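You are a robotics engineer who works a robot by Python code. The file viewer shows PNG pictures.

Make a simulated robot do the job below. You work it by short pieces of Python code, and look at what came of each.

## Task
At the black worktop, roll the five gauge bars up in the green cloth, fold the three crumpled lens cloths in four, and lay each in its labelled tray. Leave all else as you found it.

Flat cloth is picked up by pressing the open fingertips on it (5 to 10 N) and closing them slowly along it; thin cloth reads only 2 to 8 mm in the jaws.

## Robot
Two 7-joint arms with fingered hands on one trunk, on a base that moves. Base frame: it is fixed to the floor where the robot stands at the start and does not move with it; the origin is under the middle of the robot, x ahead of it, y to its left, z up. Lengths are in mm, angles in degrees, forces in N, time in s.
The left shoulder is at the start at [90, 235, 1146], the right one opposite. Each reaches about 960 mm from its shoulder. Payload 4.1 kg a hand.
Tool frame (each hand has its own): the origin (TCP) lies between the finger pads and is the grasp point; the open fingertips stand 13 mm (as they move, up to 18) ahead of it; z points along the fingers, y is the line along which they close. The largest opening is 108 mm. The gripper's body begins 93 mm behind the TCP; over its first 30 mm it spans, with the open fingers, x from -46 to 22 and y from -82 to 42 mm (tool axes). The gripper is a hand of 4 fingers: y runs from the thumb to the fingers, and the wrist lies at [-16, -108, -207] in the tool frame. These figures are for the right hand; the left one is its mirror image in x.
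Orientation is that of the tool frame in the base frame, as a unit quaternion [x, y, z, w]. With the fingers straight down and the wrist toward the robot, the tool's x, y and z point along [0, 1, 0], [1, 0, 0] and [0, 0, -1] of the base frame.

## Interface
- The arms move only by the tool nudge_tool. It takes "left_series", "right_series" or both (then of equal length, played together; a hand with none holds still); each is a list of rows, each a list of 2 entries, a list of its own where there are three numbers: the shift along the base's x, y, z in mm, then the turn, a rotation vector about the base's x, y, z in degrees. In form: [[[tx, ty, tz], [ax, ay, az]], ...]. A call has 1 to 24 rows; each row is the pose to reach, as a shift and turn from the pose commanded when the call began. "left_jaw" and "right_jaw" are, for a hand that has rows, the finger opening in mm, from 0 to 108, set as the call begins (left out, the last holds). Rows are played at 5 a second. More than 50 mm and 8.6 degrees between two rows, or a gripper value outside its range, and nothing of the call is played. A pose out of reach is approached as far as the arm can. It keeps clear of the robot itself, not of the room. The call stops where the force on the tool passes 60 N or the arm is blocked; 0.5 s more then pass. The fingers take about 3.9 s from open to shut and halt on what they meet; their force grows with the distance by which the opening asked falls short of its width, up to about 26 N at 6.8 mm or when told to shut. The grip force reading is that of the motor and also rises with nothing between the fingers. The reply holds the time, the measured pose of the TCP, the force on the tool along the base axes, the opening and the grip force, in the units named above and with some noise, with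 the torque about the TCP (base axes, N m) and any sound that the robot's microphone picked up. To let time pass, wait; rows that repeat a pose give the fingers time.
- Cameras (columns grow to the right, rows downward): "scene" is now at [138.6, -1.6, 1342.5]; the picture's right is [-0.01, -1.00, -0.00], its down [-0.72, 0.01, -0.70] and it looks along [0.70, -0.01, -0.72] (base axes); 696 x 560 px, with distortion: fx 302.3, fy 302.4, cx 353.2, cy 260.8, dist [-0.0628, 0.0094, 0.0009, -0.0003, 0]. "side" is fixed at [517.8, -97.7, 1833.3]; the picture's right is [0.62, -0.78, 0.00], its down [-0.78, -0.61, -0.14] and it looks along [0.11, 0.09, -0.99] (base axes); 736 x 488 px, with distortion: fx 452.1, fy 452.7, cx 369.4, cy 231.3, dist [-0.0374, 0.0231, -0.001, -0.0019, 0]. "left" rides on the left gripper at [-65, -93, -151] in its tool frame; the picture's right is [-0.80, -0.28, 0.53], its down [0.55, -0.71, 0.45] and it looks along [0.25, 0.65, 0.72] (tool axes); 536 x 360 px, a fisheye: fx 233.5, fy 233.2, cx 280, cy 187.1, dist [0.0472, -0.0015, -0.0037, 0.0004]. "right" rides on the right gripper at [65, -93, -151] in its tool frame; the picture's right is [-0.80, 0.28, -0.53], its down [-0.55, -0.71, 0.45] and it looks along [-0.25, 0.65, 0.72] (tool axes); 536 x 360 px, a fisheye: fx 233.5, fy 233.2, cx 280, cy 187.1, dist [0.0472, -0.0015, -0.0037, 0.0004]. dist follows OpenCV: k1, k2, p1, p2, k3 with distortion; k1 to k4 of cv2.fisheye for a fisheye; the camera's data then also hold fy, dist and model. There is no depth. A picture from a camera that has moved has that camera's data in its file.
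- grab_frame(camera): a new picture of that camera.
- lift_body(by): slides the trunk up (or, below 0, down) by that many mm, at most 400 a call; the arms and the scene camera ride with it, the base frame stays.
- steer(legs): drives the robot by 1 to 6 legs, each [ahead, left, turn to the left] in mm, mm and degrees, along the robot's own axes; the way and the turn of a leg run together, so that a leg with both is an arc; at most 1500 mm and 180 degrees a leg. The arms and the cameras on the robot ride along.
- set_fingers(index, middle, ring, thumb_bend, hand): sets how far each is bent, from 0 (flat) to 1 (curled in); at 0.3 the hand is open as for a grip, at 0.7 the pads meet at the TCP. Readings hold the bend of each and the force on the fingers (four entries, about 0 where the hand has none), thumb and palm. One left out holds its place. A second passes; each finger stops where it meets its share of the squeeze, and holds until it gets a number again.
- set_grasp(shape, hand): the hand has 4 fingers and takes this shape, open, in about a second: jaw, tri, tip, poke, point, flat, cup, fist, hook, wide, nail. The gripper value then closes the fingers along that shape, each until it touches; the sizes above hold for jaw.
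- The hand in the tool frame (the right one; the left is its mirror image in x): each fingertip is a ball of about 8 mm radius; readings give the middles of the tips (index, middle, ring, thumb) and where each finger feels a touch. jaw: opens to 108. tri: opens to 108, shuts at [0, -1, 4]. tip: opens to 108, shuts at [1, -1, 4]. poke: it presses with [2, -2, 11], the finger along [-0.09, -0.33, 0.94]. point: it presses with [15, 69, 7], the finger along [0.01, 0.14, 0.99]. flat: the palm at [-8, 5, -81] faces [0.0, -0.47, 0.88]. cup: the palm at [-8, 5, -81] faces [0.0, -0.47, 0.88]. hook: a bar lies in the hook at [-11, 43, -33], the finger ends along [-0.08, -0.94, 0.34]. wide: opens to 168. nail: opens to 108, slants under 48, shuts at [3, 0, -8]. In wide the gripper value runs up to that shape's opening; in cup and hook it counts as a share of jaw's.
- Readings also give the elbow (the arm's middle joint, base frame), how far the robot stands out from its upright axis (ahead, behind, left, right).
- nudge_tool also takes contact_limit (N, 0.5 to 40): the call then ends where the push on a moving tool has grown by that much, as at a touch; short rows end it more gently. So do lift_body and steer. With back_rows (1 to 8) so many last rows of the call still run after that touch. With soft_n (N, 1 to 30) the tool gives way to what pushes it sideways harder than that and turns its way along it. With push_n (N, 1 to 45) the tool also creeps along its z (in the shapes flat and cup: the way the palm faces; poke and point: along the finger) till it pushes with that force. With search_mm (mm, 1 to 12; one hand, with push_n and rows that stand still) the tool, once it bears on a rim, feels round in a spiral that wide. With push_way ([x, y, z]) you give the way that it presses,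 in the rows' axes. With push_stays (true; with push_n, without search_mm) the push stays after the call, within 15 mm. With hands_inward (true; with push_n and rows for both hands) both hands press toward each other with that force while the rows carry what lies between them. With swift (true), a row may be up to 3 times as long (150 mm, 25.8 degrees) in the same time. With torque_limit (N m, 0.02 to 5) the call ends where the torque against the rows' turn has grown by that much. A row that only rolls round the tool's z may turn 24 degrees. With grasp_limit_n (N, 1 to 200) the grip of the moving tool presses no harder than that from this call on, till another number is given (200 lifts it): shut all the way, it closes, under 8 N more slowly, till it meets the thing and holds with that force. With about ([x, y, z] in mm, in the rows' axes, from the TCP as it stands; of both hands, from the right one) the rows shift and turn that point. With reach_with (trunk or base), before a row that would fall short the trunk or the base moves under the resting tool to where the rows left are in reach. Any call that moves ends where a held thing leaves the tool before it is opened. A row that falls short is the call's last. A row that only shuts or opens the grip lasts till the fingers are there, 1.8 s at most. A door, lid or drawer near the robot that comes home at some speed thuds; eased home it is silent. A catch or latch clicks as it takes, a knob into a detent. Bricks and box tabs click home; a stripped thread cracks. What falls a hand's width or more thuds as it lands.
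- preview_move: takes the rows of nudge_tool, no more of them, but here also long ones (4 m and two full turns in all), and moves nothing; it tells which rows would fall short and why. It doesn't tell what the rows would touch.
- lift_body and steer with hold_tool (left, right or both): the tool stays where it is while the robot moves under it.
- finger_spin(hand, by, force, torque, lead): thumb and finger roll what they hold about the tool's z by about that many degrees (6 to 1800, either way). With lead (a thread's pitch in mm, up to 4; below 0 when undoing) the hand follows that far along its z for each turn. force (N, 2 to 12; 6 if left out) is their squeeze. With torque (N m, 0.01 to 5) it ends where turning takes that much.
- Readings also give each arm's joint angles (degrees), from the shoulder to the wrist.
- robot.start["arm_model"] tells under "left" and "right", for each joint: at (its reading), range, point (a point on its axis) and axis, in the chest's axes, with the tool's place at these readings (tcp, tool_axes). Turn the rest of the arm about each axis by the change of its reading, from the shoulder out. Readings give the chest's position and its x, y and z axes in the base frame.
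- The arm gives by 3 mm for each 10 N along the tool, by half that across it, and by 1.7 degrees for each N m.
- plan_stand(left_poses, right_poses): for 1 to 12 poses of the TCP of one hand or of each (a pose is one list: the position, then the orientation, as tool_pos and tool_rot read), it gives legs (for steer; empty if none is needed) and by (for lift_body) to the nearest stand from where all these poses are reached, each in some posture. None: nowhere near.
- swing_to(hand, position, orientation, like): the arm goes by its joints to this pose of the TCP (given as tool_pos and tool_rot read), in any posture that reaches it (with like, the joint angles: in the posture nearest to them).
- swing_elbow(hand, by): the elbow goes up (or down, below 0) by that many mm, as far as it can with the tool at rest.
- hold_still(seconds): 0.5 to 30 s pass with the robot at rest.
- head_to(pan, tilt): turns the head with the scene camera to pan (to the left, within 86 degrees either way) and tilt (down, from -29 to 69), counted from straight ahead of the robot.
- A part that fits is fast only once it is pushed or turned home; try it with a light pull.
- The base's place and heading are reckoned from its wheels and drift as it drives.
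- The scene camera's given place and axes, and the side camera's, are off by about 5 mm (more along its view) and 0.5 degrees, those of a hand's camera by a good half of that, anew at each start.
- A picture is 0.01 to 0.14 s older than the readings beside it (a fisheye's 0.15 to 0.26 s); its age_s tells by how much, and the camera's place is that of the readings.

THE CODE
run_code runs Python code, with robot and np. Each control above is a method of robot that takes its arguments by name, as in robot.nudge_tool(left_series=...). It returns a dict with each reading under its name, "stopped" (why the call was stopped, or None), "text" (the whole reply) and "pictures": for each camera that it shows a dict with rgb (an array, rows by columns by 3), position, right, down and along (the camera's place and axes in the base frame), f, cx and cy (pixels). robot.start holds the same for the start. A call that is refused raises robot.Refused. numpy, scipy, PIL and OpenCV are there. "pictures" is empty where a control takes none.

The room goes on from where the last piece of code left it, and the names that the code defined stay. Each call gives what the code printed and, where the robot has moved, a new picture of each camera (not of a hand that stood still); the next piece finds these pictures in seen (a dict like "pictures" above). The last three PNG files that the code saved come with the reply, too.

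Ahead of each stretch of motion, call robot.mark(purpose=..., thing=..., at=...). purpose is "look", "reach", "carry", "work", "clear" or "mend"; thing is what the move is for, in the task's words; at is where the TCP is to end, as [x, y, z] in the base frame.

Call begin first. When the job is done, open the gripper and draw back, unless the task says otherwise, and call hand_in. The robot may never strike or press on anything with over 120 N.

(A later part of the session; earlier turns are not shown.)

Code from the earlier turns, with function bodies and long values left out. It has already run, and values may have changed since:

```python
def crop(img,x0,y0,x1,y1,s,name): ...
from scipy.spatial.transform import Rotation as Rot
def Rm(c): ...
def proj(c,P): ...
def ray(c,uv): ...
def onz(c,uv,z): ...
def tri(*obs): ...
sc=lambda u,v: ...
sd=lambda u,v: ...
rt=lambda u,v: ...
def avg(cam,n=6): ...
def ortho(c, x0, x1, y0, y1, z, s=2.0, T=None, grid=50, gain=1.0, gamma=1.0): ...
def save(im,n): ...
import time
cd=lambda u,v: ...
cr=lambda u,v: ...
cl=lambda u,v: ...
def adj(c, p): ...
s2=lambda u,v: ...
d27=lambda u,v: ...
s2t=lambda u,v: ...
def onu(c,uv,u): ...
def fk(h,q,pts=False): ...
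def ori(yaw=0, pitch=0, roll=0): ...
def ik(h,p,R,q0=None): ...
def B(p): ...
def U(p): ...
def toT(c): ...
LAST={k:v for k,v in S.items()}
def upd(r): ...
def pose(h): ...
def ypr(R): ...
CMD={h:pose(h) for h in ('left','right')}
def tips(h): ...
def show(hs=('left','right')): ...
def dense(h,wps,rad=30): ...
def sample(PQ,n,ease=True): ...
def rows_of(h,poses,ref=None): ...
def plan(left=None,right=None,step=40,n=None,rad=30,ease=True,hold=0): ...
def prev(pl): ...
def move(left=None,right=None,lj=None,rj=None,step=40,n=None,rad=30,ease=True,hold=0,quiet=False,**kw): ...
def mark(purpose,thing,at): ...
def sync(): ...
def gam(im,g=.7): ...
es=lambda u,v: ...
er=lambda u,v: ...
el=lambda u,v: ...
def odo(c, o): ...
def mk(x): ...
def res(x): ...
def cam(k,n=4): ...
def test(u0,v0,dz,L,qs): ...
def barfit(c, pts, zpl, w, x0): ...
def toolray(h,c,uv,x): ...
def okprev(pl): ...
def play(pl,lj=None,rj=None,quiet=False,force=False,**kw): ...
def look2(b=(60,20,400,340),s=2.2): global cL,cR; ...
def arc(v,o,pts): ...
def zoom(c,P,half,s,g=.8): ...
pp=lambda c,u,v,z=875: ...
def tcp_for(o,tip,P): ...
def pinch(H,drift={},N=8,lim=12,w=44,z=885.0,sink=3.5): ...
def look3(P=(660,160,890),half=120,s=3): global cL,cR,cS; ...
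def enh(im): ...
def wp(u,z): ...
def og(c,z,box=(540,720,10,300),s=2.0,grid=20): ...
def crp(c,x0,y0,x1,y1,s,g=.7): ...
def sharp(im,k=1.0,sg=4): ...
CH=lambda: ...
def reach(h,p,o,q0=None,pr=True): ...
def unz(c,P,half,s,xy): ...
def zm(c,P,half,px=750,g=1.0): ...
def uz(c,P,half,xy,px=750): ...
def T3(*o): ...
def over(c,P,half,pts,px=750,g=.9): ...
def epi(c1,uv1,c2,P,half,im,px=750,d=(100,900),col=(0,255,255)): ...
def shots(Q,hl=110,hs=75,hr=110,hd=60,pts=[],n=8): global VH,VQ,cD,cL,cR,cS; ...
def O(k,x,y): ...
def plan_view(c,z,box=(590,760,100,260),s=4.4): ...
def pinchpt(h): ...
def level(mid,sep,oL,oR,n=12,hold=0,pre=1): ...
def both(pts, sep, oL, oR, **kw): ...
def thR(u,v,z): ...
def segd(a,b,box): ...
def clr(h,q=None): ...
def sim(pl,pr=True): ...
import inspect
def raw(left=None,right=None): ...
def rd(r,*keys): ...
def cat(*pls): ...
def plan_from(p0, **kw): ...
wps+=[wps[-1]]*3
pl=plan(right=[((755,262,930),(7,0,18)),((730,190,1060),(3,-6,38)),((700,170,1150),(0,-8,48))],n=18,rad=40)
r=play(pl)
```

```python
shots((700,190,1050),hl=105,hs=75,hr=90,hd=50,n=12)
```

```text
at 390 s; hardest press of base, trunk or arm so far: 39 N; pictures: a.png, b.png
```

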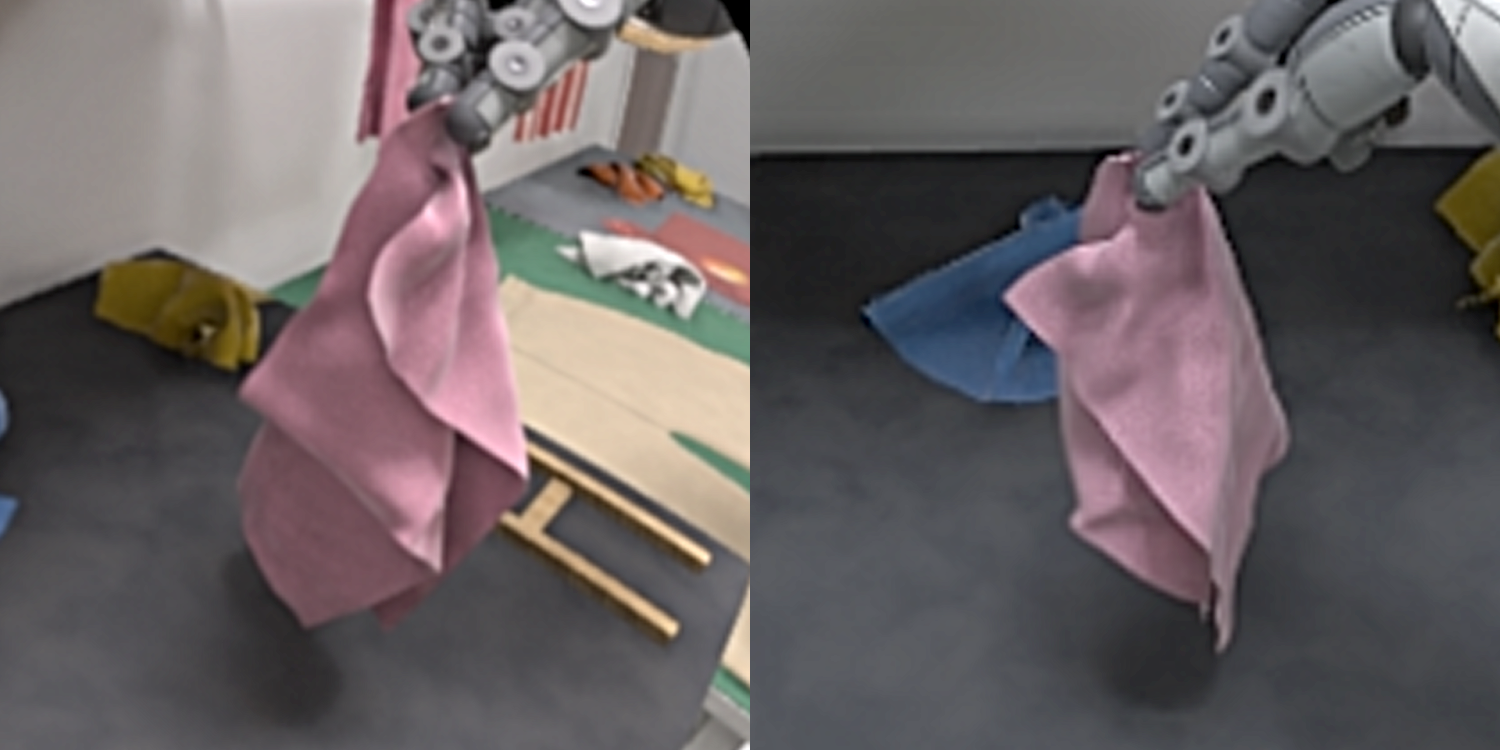

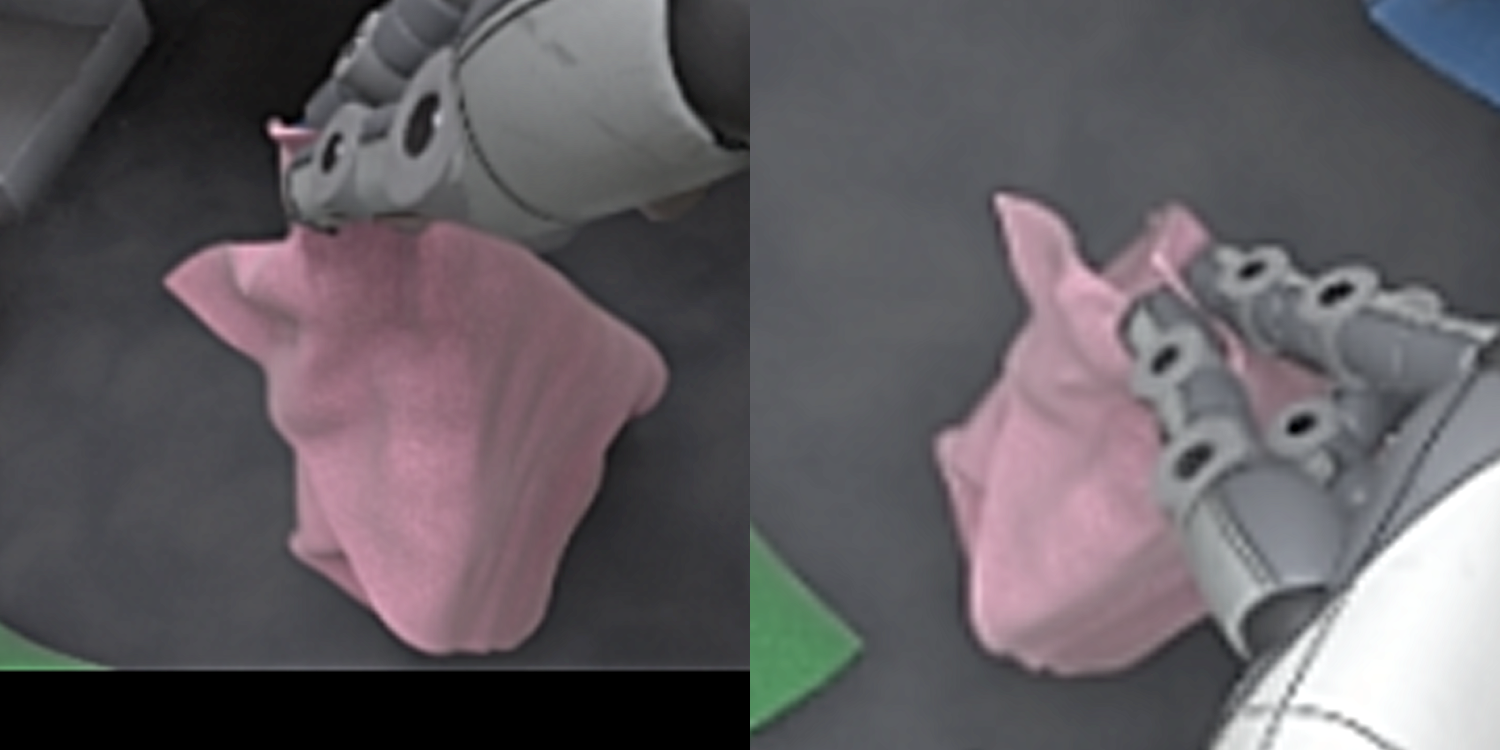

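```python
A_=T3(O('L',392,362),O('S',1005,295),O('R',163,281),O('D',995,195))
D_=T3(O('L',241,388),O('D',1170,205))
F1=T3(O('L',437,570),O('S',1072,522),O('R',291,543),O('D',937,440))
B1=T3(O('L',385,628),O('S',1222,648))
C1=T3(O('L',307,626),O('S',1205,618))
pp=pinchpt('right'); print(pp)
for n_,q_ in (('A',A_),('D',D_),('F1',F1),('B',B1),('C',C1)): print(n_,np.linalg.norm(q_-pp))
show()
```

```text
[ 687.9  233.3 1091.5] [14.5  7.4  4.7  3.6]
[ 737.5  220.5 1036.9] [0.5 0.5]
[ 656.2  210.9 1009.9] [11.1  3.8  2.8  4.8]
[672.8 152.6 911. ] [1. 1.]
[709.4 158.9 885.4] [0.7 0.7]
[ 699.4  173.  1147.2]
A 82.88085941417773
D 126.06063095907822
F1 148.89828608645016
B 238.55657150898557
C 262.34220746190874
left p [ 699.5  400.9 1056.9] ypr [-15.3  -9.8 -29.9] F [-1.2  2.8 -1. ] w 50.0 g 0.0 ff [0.0, 0.0, 0.0, 0.1, 0.0, 0.0] q [ 124   76 -146  112 -130  -10  -85] elb [ 408.  672. 1457.]
right p [ 699.6  170.2 1150. ] ypr [ 0.2 -8.  48. ] F [ 0.6  1.5 -1.7] w 0.0 g 5.1 ff [0.0, 0.1, 0.1, 0.1, 0.0, 0.0] q [  62   56  -42  122 -127   56  -85] elb [ 509. -315. 1191.]
at 390 s; hardest press of base, trunk or arm so far: 39 N; pictures: none, as the robot has not moved
```

```python
s=cam('scene',8); d=cam('side',8)
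im=ortho(s,480,860,150,860,890,s=1.9,grid=50)
im2=ortho(d,480,680,160,500,895,s=4,grid=20)
save(im,'a.png'); save(im2,'b.png')
print(np.round(ori(0,-60,-15),2))
print(CH() if callable(CH) else CH)
for p_,o_ in [((583,315,892),(4,0,0)),((720,654,896),(0,0,0)),((720,654,896),(0,-5,0)),((486,280,886),(25,-8,-10)),((486,420,962),(25,-8,-10)),((486,280,1100),(25,-8,-10))]:
    reach('left',p_,o_)
for p_,o_ in [((704,280,886),(90,-8,20)),((704,420,962),(90,-8,20)),((704,280,1100),(90,-8,20))]:
    reach('right',p_,o_)
```

```text
[[ 0.2  0.5  0.8]
 [ 1.   0.  -0.3]
 [-0.1  0.9 -0.5]]
[ 134.8  168.5 1235.6]
l (583, 315, 892) (4, 0, 0) err   0 [ 103   40 -123  133 -143   69  -43] elb [ 578  501 1362] wr [ 474  324 1099]
l (720, 654, 896) (0, 0, 0) err   0 [ 100   79 -144   91 -100    6 -135] elb [ 417  713 1369] wr [ 612  670 1103]
l (720, 654, 896) (0, -5, 0) err   0 [ 100   81 -138   99 -148   13  -89] elb [ 411  716 1369] wr [ 594  670 1093]
l (486, 280, 886) (25, -8, -10) err   0 [  98   11 -122  141 -134  102    8] elb [ 598  324 1277] wr [ 342  270 1070]
l (486, 420, 962) (25, -8, -10) err  80 [ 123   29 -142  141 -126   62   -9] elb [ 550  400 1462] wr [ 438  347 1153]
l (486, 280, 1100) (25, -8, -10) err  35 [ 167   16 -135  141  -92   35  -20] elb [ 311  260 1620] wr [ 375  231 1296]
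r (704, 280, 886) (90, -8, 20) err   0 [ 101   13 -127   61 -161  -47  -83] elb [ 598    7 1296] wr [ 790  146 1058]
r (704, 420, 962) (90, -8, 20) err   0 [ 107   -2 -124   44 -161  -53  -67] elb [ 563  107 1306] wr [ 790  286 1134]
r (704, 280, 1100) (90, -8, 20) err   0 [ 121   23 -123   71 -161  -54  -69] elb [ 556  -20 1447] wr [ 790  146 1272]
at 394 s; hardest press of base, trunk or arm so far: 39 N; pictures: a.png, b.png
```

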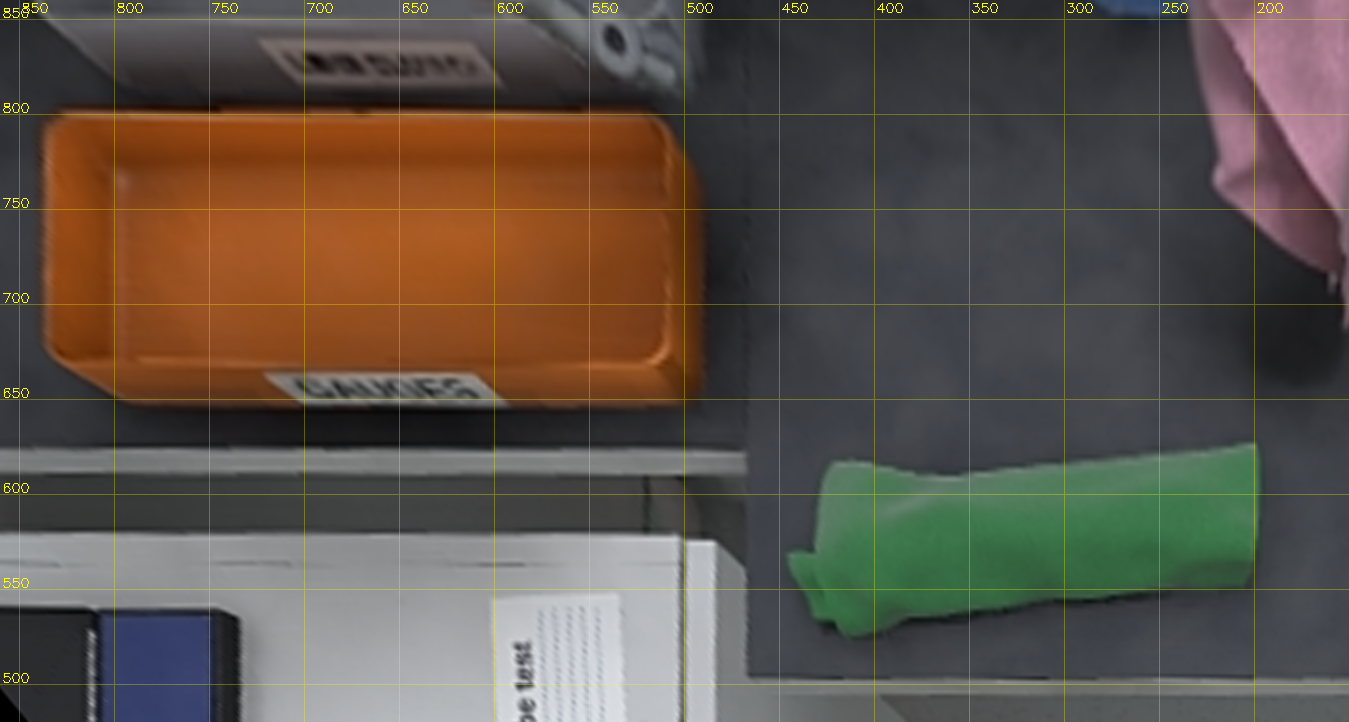

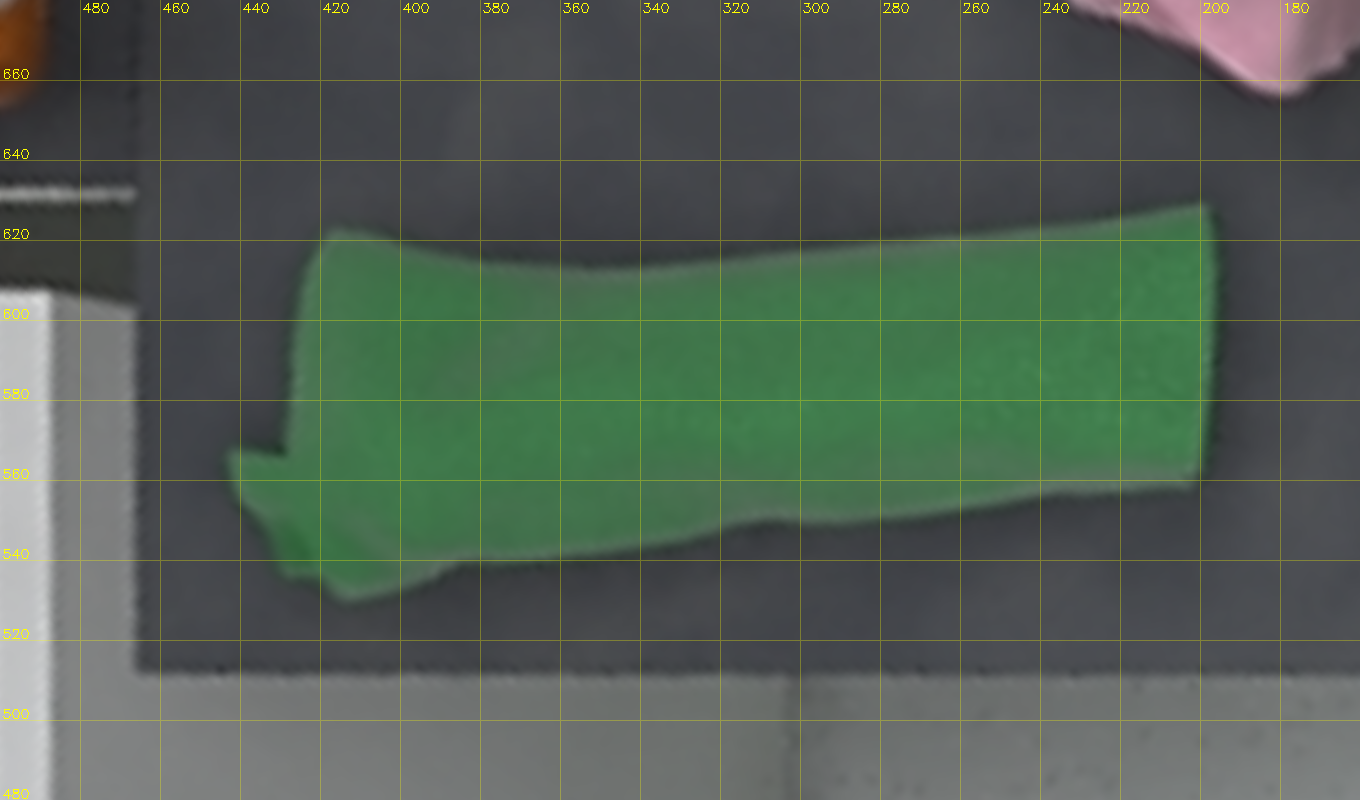

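```python
am=robot.start['arm_model']['left']
print([ (j['range']) for j in (am['joints'] if isinstance(am,dict) and 'joints' in am else am)] if not isinstance(am,dict) or 'joints' in am else am.keys())
pl=plan(left=[((590,325,1000),(4,0,0)),((583,315,892),(4,0,0))],n=12)
sim(pl); print(okprev(pl))
p2=plan_from(pl,left=[((585,320,960),(4,0,0)),((720,654,965),(0,0,0)),((720,654,896),(0,0,0))],n=12)
full=cat(pl,p2); sim(full); print(okprev(full))
qm=[62,56,-60,110,-130,60,-100]
for p_,o_ in [((590,325,1000),(4,0,0)),((583,315,892),(4,0,0)),((720,654,965),(0,0,0)),((720,654,896),(0,0,0))]:
    reach('left',p_,o_,q0=np.array(qm,float))
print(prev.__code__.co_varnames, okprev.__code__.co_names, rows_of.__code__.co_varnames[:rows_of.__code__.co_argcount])
```

```text
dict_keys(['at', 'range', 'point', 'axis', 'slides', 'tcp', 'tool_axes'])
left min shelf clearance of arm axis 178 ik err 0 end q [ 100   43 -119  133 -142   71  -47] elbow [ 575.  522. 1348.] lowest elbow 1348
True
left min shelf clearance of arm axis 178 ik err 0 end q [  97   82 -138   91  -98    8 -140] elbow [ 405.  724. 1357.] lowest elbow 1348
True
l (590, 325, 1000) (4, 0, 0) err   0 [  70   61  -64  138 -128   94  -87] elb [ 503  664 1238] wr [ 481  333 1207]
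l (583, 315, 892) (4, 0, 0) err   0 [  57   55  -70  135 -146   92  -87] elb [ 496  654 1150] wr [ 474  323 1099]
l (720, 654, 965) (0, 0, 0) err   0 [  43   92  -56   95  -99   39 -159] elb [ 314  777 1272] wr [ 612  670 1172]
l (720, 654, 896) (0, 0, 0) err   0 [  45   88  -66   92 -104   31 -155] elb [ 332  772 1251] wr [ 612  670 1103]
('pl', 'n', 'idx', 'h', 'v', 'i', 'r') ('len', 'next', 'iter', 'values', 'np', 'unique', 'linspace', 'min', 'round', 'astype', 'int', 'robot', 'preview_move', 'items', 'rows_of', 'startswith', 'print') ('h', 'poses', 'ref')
at 398 s; hardest press of base, trunk or arm so far: 39 N; pictures: scene, side
```

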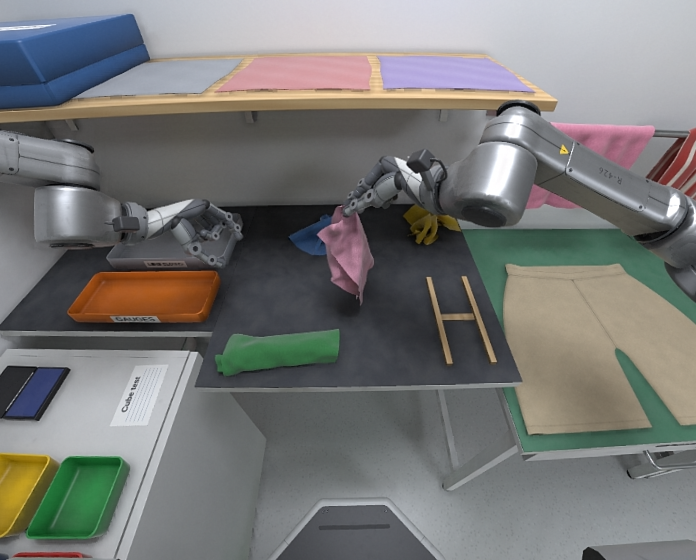

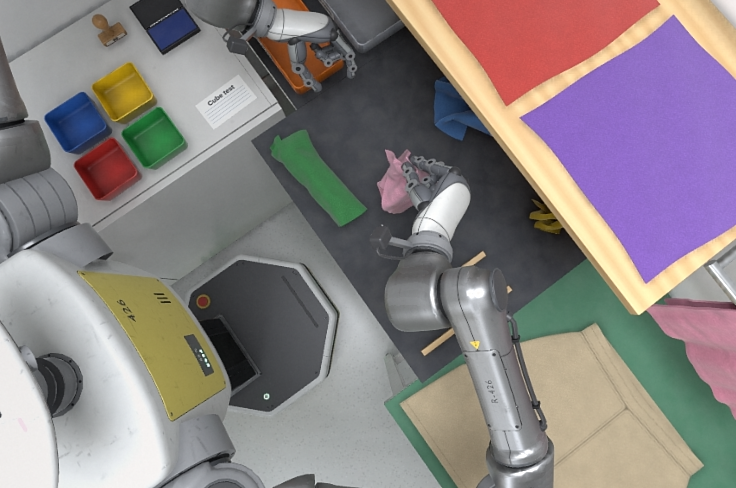

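```python
print(np.array(am['range']))
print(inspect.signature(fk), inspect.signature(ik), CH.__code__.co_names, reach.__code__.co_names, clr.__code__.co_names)
q0_=np.array(LAST['left_joint angles'],float); q1_=np.array([70,61,-64,138,-128,94,-87.])
out=fk('left',q0_)
print(type(out), [np.shape(x) for x in out])
print(out)
```

```text
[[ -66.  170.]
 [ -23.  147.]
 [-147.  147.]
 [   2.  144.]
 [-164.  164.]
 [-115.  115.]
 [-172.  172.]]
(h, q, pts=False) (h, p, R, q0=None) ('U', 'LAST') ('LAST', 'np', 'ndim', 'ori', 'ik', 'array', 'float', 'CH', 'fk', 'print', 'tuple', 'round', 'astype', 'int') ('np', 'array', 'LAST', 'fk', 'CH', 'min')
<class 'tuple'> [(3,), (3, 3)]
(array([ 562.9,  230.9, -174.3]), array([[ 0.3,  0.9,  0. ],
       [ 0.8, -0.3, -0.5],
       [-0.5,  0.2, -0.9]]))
at 398 s; hardest press of base, trunk or arm so far: 39 N; pictures: none, as the robot has not moved
```

```python
for f_ in np.linspace(0,1,9):
    q_=q0_+(q1_-q0_)*f_
    o_=fk('left',q_,True)
    print(np.round(o_[0]+CH()), np.round(np.array(o_[2][3])+CH()), np.round(o_[1][:,2],2), round(clr('left',q_)))
def quatB(o):
    R_=o if np.ndim(o)==2 else ori(*o)
    e=np.array([B(np.eye(3)[i]*100)-B(np.zeros(3)) for i in range(3)]).T/100
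    return Rot.from_matrix(e@R_).as_quat()
print(quatB(CMD['left'][1]), LAST['left_tool_rot'])
```

```text
Traceback (most recent call last):
  File "code163", line 5, in <module>
    print(np.round(o_[0]+CH()), np.round(np.array(o_[2][3])+CH()), np.round(o_[1][:,2],2), round(clr('left',q_)))
                                                                                           ~~~~~^^^^^^^^^^^^^^^^
TypeError: type tuple doesn't define __round__ method
at 398 s; hardest press of base, trunk or arm so far: 39 N; pictures: none, as the robot has not moved
```

```python
for f_ in np.linspace(0,1,9):
    q_=q0_+(q1_-q0_)*f_
    o_=fk('left',q_,True)
    print(np.round(o_[0]+CH()), np.round(np.array(o_[2][3])+CH()), np.round(o_[1][:,2],2), clr('left',q_))
def quatB(o):
    R_=o if np.ndim(o)==2 else ori(*o)
    e=np.array([B(np.eye(3)[i]*100)-B(np.zeros(3)) for i in range(3)]).T/100
    return Rot.from_matrix(e@R_).as_quat()
print(quatB(CMD['left'][1]).tolist(), LAST['left_tool_rot'])
```

```text
[ 698.  399. 1061.] [ 410.  672. 1458.] [ 0.  -0.5 -0.8] (np.float64(174.77613480958024), array([ 410.1,  671.7, 1458. ]))
[ 694.  371. 1034.] [ 432.  667. 1440.] [ 0.  -0.4 -0.9] (np.float64(186.35237610294678), array([ 432.4,  667.5, 1439.9]))
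[ 685.  347. 1011.] [ 452.  664. 1418.] [-0.  -0.4 -0.9] (np.float64(200.8736241127744), array([ 452.5,  664.1, 1418.3]))
[671. 326. 995.] [ 470.  662. 1394.] [-0.  -0.3 -0.9] (np.float64(214.92036837415955), array([ 469.9,  661.7, 1393.7]))
[656. 312. 985.] [ 484.  660. 1366.] [-0.  -0.2 -1. ] (np.float64(223.38785858608117), array([ 484.3,  660.3, 1366.4]))
[639. 304. 982.] [ 495.  660. 1337.] [-0.  -0.2 -1. ] (np.float64(225.70799403995943), array([ 495.1,  659.8, 1336.8]))
[621. 303. 984.] [ 502.  660. 1305.] [-0.  -0.1 -1. ] (np.float64(226.9061014700644), array([ 502.1,  660.2, 1305.4]))
[605. 310. 990.] [ 505.  662. 1273.] [-0.  -0.1 -1. ] (np.float64(231.92650772066088), array([ 505. ,  661.6, 1272.6]))
[ 588.  325. 1000.] [ 504.  664. 1239.] [ 0.  0. -1.] (np.float64(241.39950987193217), array([ 503.6,  663.6, 1238.8]))
[0.8487487333826736, 0.45393816049934443, -0.18301440512660616, 0.2001785741280341] [0.85, 0.452, -0.184, 0.198]
at 398 s; hardest press of base, trunk or arm so far: 39 N; pictures: none, as the robot has not moved
```

```python
mark('reach','green cloth roll with the gauge bars',(583,315,888))
r=robot.set_grasp(shape='jaw',hand='left'); upd(r)
r=robot.swing_to(hand='left',position=B(np.array([586,318,975.])).tolist(),orientation=quatB((4,0,0)).tolist(),like=[67,60,-65,137,-132,93,-87]); upd(r); sync()
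print(r['stopped']); show()
print(tips('left'))
shots((583,318,895),hl=110,hs=90,hr=110,hd=70)
```

```text
None
left p [585.3 316.8 975.3] ypr [ 3.9  0.3 -0.2] F [ 0.3  0.5 -1.2] w 105.3 g 0.1 ff [0.0, 0.1, 0.0, 0.1, 0.0, 0.1] q [  67   58  -65  138 -132   95  -86] elb [ 506.  657. 1218.]
right p [ 699.6  169.7 1149.7] ypr [ 0.2 -8.  48.1] F [1.4 0.8 0.2] w 0.0 g 5.0 ff [0.0, 0.0, 0.1, 0.0, 0.0, 0.0] q [  61   55  -42  122 -127   56  -86] elb [ 509. -314. 1189.]
[[642.7 312.2 970.5]
 [646.3 331.4 970.7]
 [645.8 347.8 975. ]
 [524.1 319.5 973.6]]
at 403 s; hardest press of base, trunk or arm so far: 39 N; pictures: scene, left, side, a.png, b.png
```

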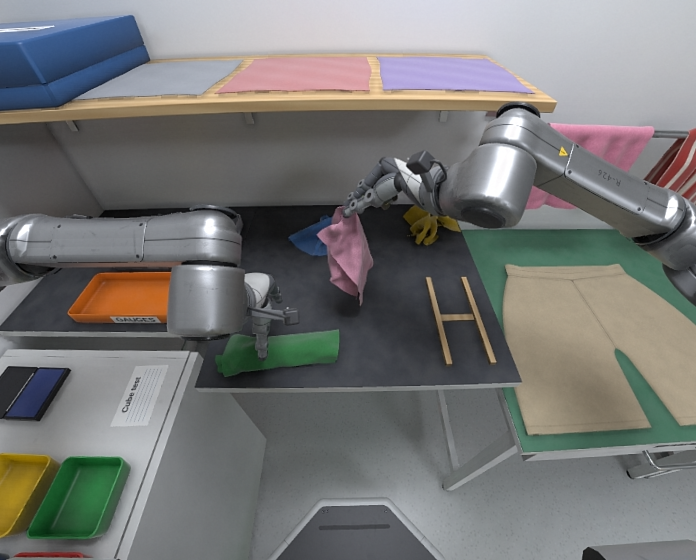

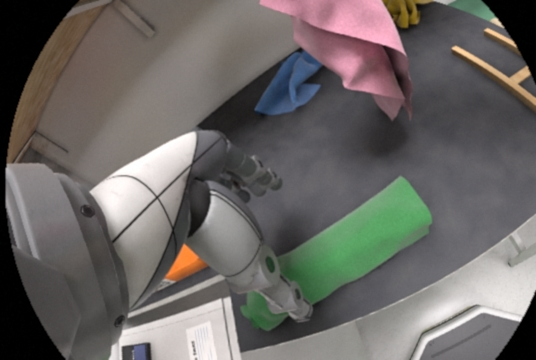

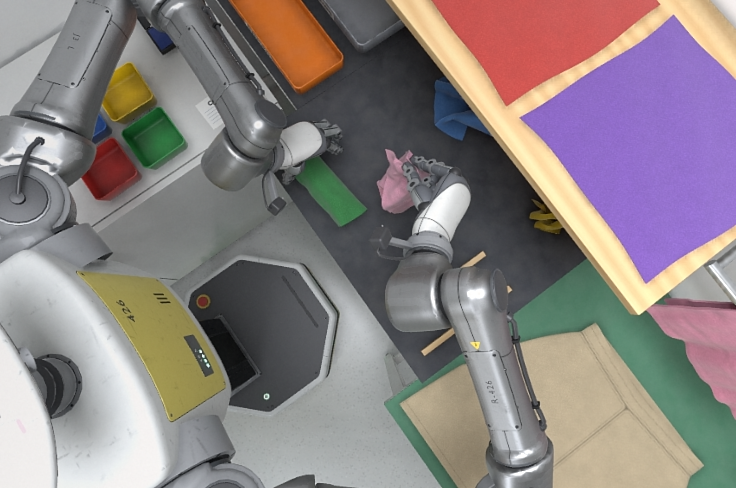

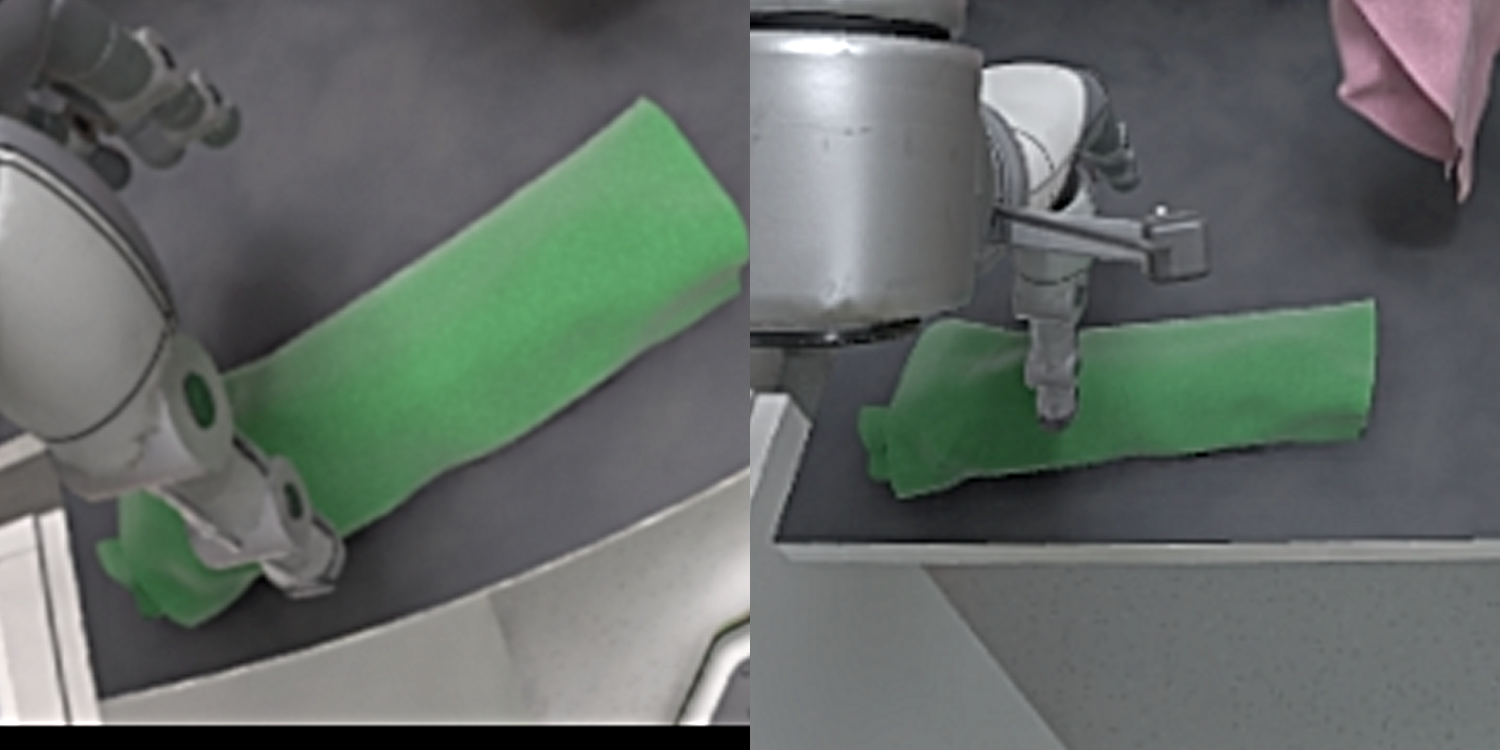

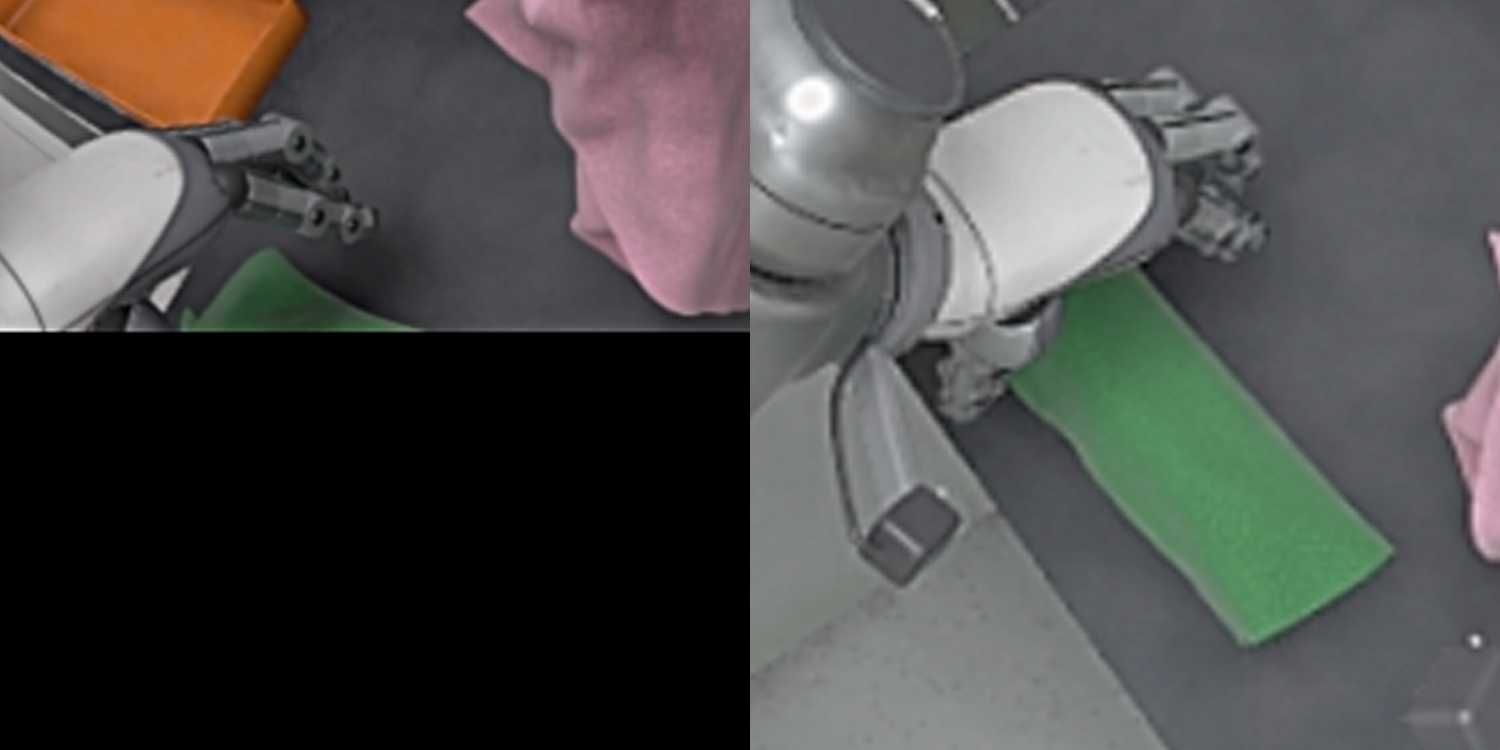

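```python
r=move(left=[((582,315,887),(4,0,0))],n=7,lj=84,quiet=True)
r=play(raw(left=[((582,315,887),(4,0,0))]*9),lj=0,grasp_limit_n=200)
print(tips('left')); rd(r,'left_fingertips','left_touch')
shots((583,318,890),hl=110,hs=90,hr=110,hd=70)
```

```text
left joints allow a turn about the tool's z of: [70.0, -290.0]|hardest press of base, trunk or arm so far: 39 N
left p [583.  316.1 888.9] ypr [ 4.3 -0.1  0.3] F [0.7 0.7 6.4] w 43.4 g 25.9 ff [6.8, 0.0, 0.0, 0.1, 0.2, 0.0] q [  60   54  -73  135 -147   92  -84] elb [ 500.  651. 1160.]
[[608.3 309.2 884. ]
 [609.3 328.3 883.8]
 [606.4 345.2 888.6]
 [538.2 318.5 885.9]]
['left_fingertips: [[-8.9, 24.7, 4.9], [10.1, 27.1, 5.2], [27.2, 25.5, 0.5], [5.7, -44.5, 2.9]]', 'left_touch: [[-8.6, 20.0, 4.5], -, -, -]']
at 414 s; hardest press of base, trunk or arm so far: 39 N; pictures: scene, left, side, a.png, b.png
```

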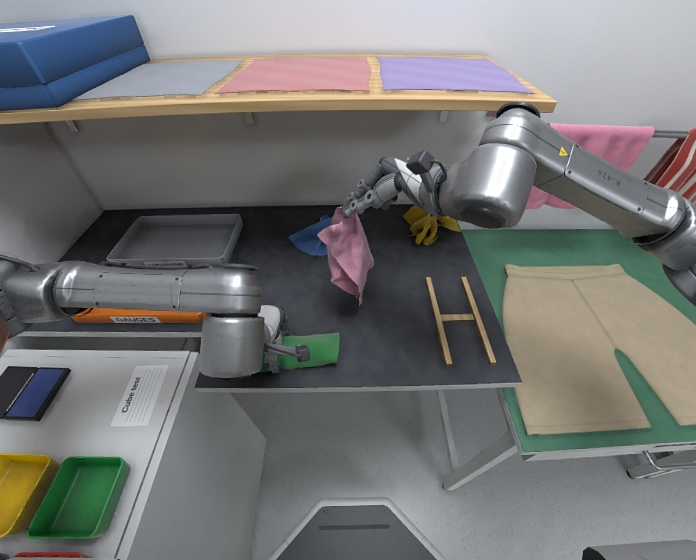

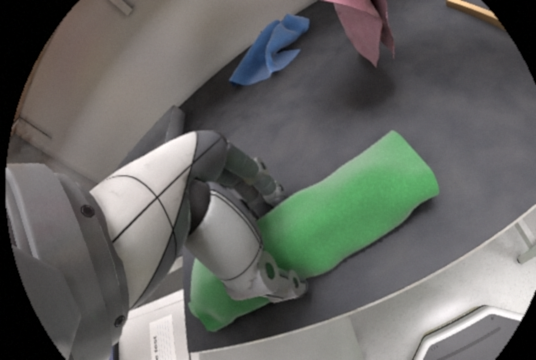

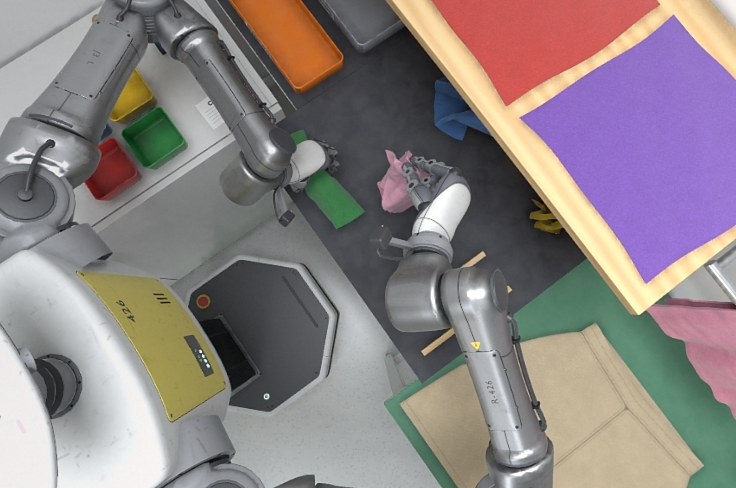

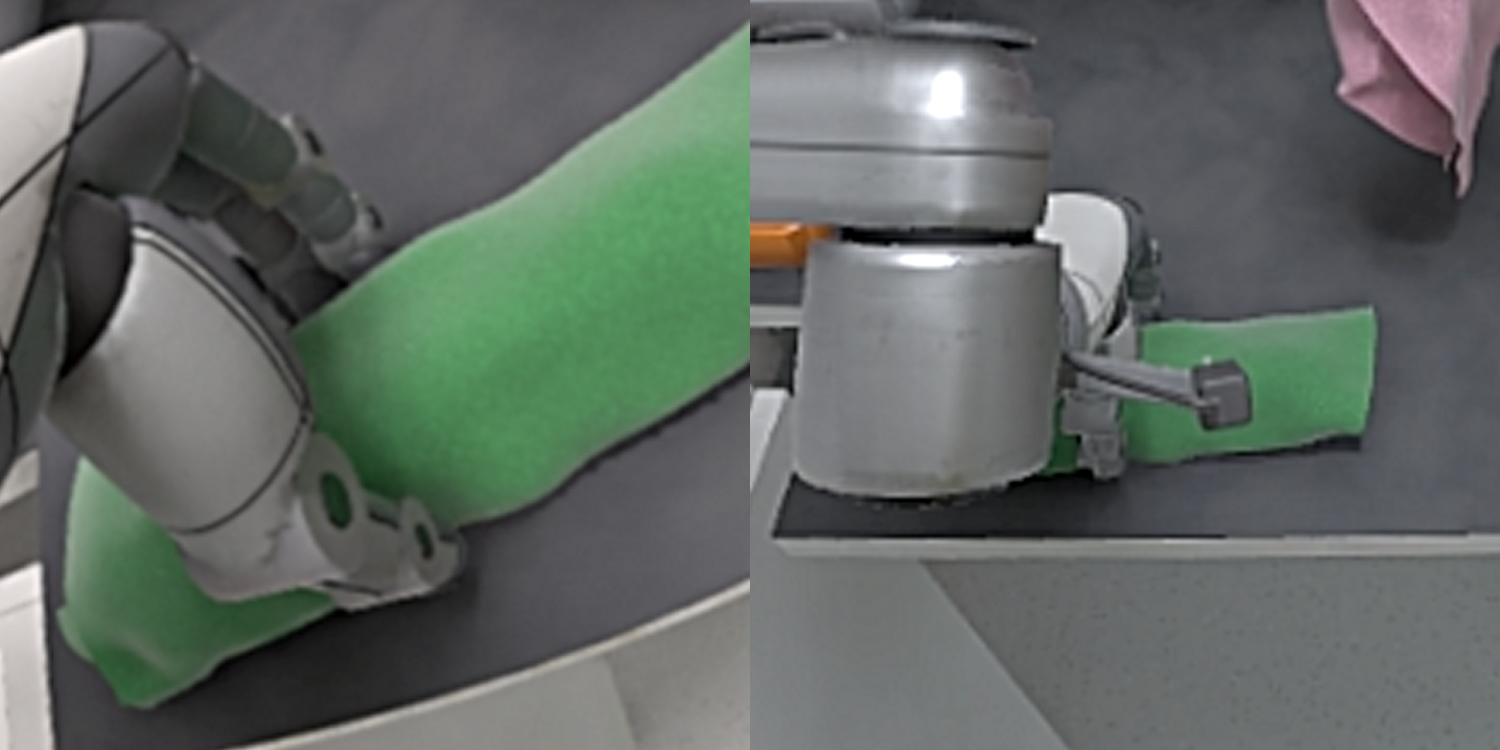

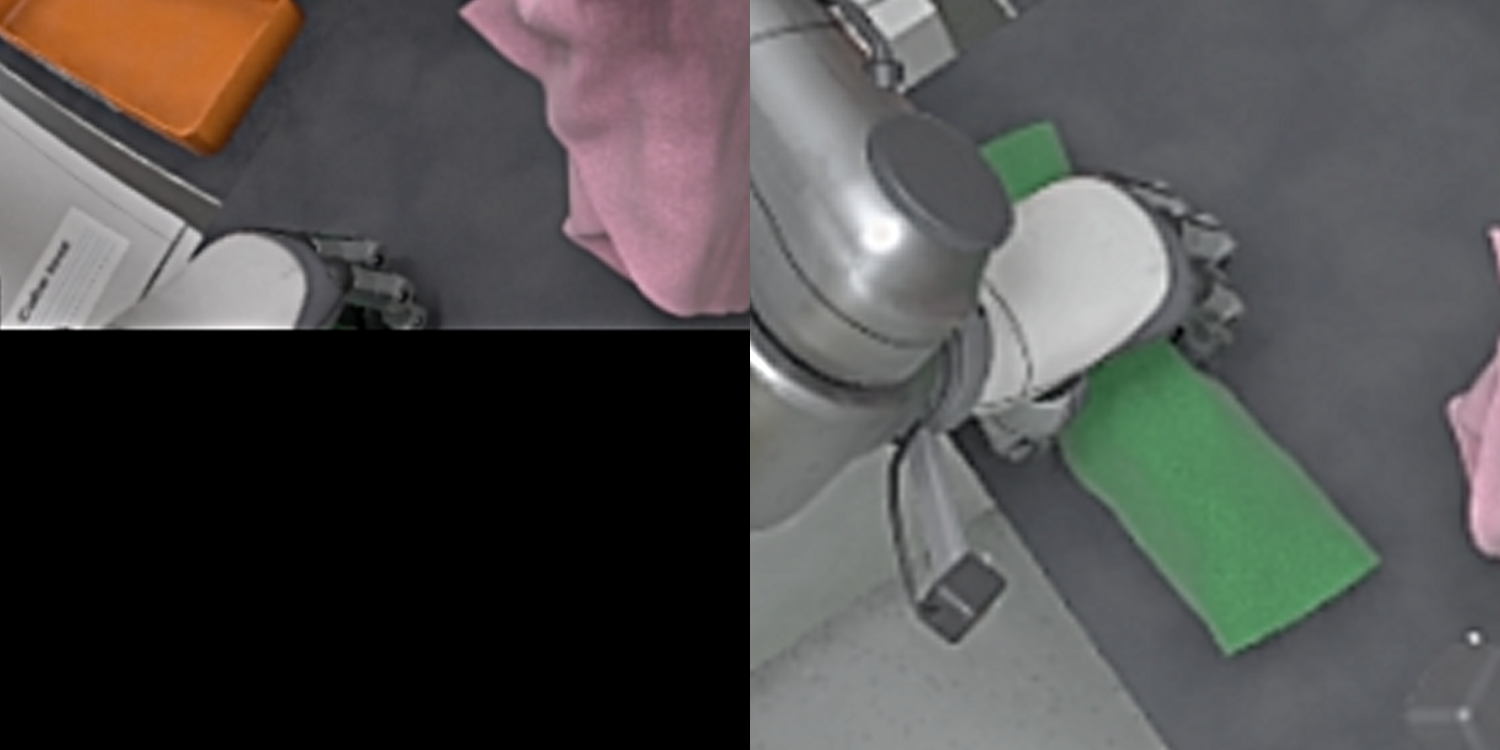

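```python
mark('carry','green cloth roll with the gauge bars',(729,655,892))
r=move(left=[((584,318,915),(4,0,0)),((592,335,960),(3.5,0,0))],n=8,hold=2)
print(tips('left')); rd(r,'left_fingertips','left_touch','left_mean','left_torque')
shots((583,330,950),hl=130,hs=100,hr=130,hd=90)
```

```text
left joints allow a turn about the tool's z of: [60.0, -290.0]|hardest press of base, trunk or arm so far: 39 N
left p [592.3 335.8 960.1] ypr [ 3.9 -0.1  0.2] F [-2.6  2.6 -2.6] w 1.8 g 18.4 ff [0.6, 0.9, 0.0, 0.1, 0.0, 0.0] q [  66   62  -67  138 -135   91  -88] elb [ 490.  673. 1218.]
[[596.2 325.  955.2]
 [598.9 344.2 953.7]
 [606.1 364.5 961.1]
 [569.8 335.8 955.5]]
['left_mean force: [-1.68, 2.95, -2.71]', 'left_torque: [-0.5, -0.23, -0.1]', 'left_fingertips: [[-11.1, 3.2, 4.9], [7.9, 7.2, 6.4], [27.7, 15.7, -0.9], [1.5, -22.4, 4.5]]', 'left_touch: [[-11.7, -4.0, 4.3], [9.3, -0.8, 5.8], -, -]']
at 418 s; hardest press of base, trunk or arm so far: 39 N; pictures: scene, left, side, a.png, b.png
```

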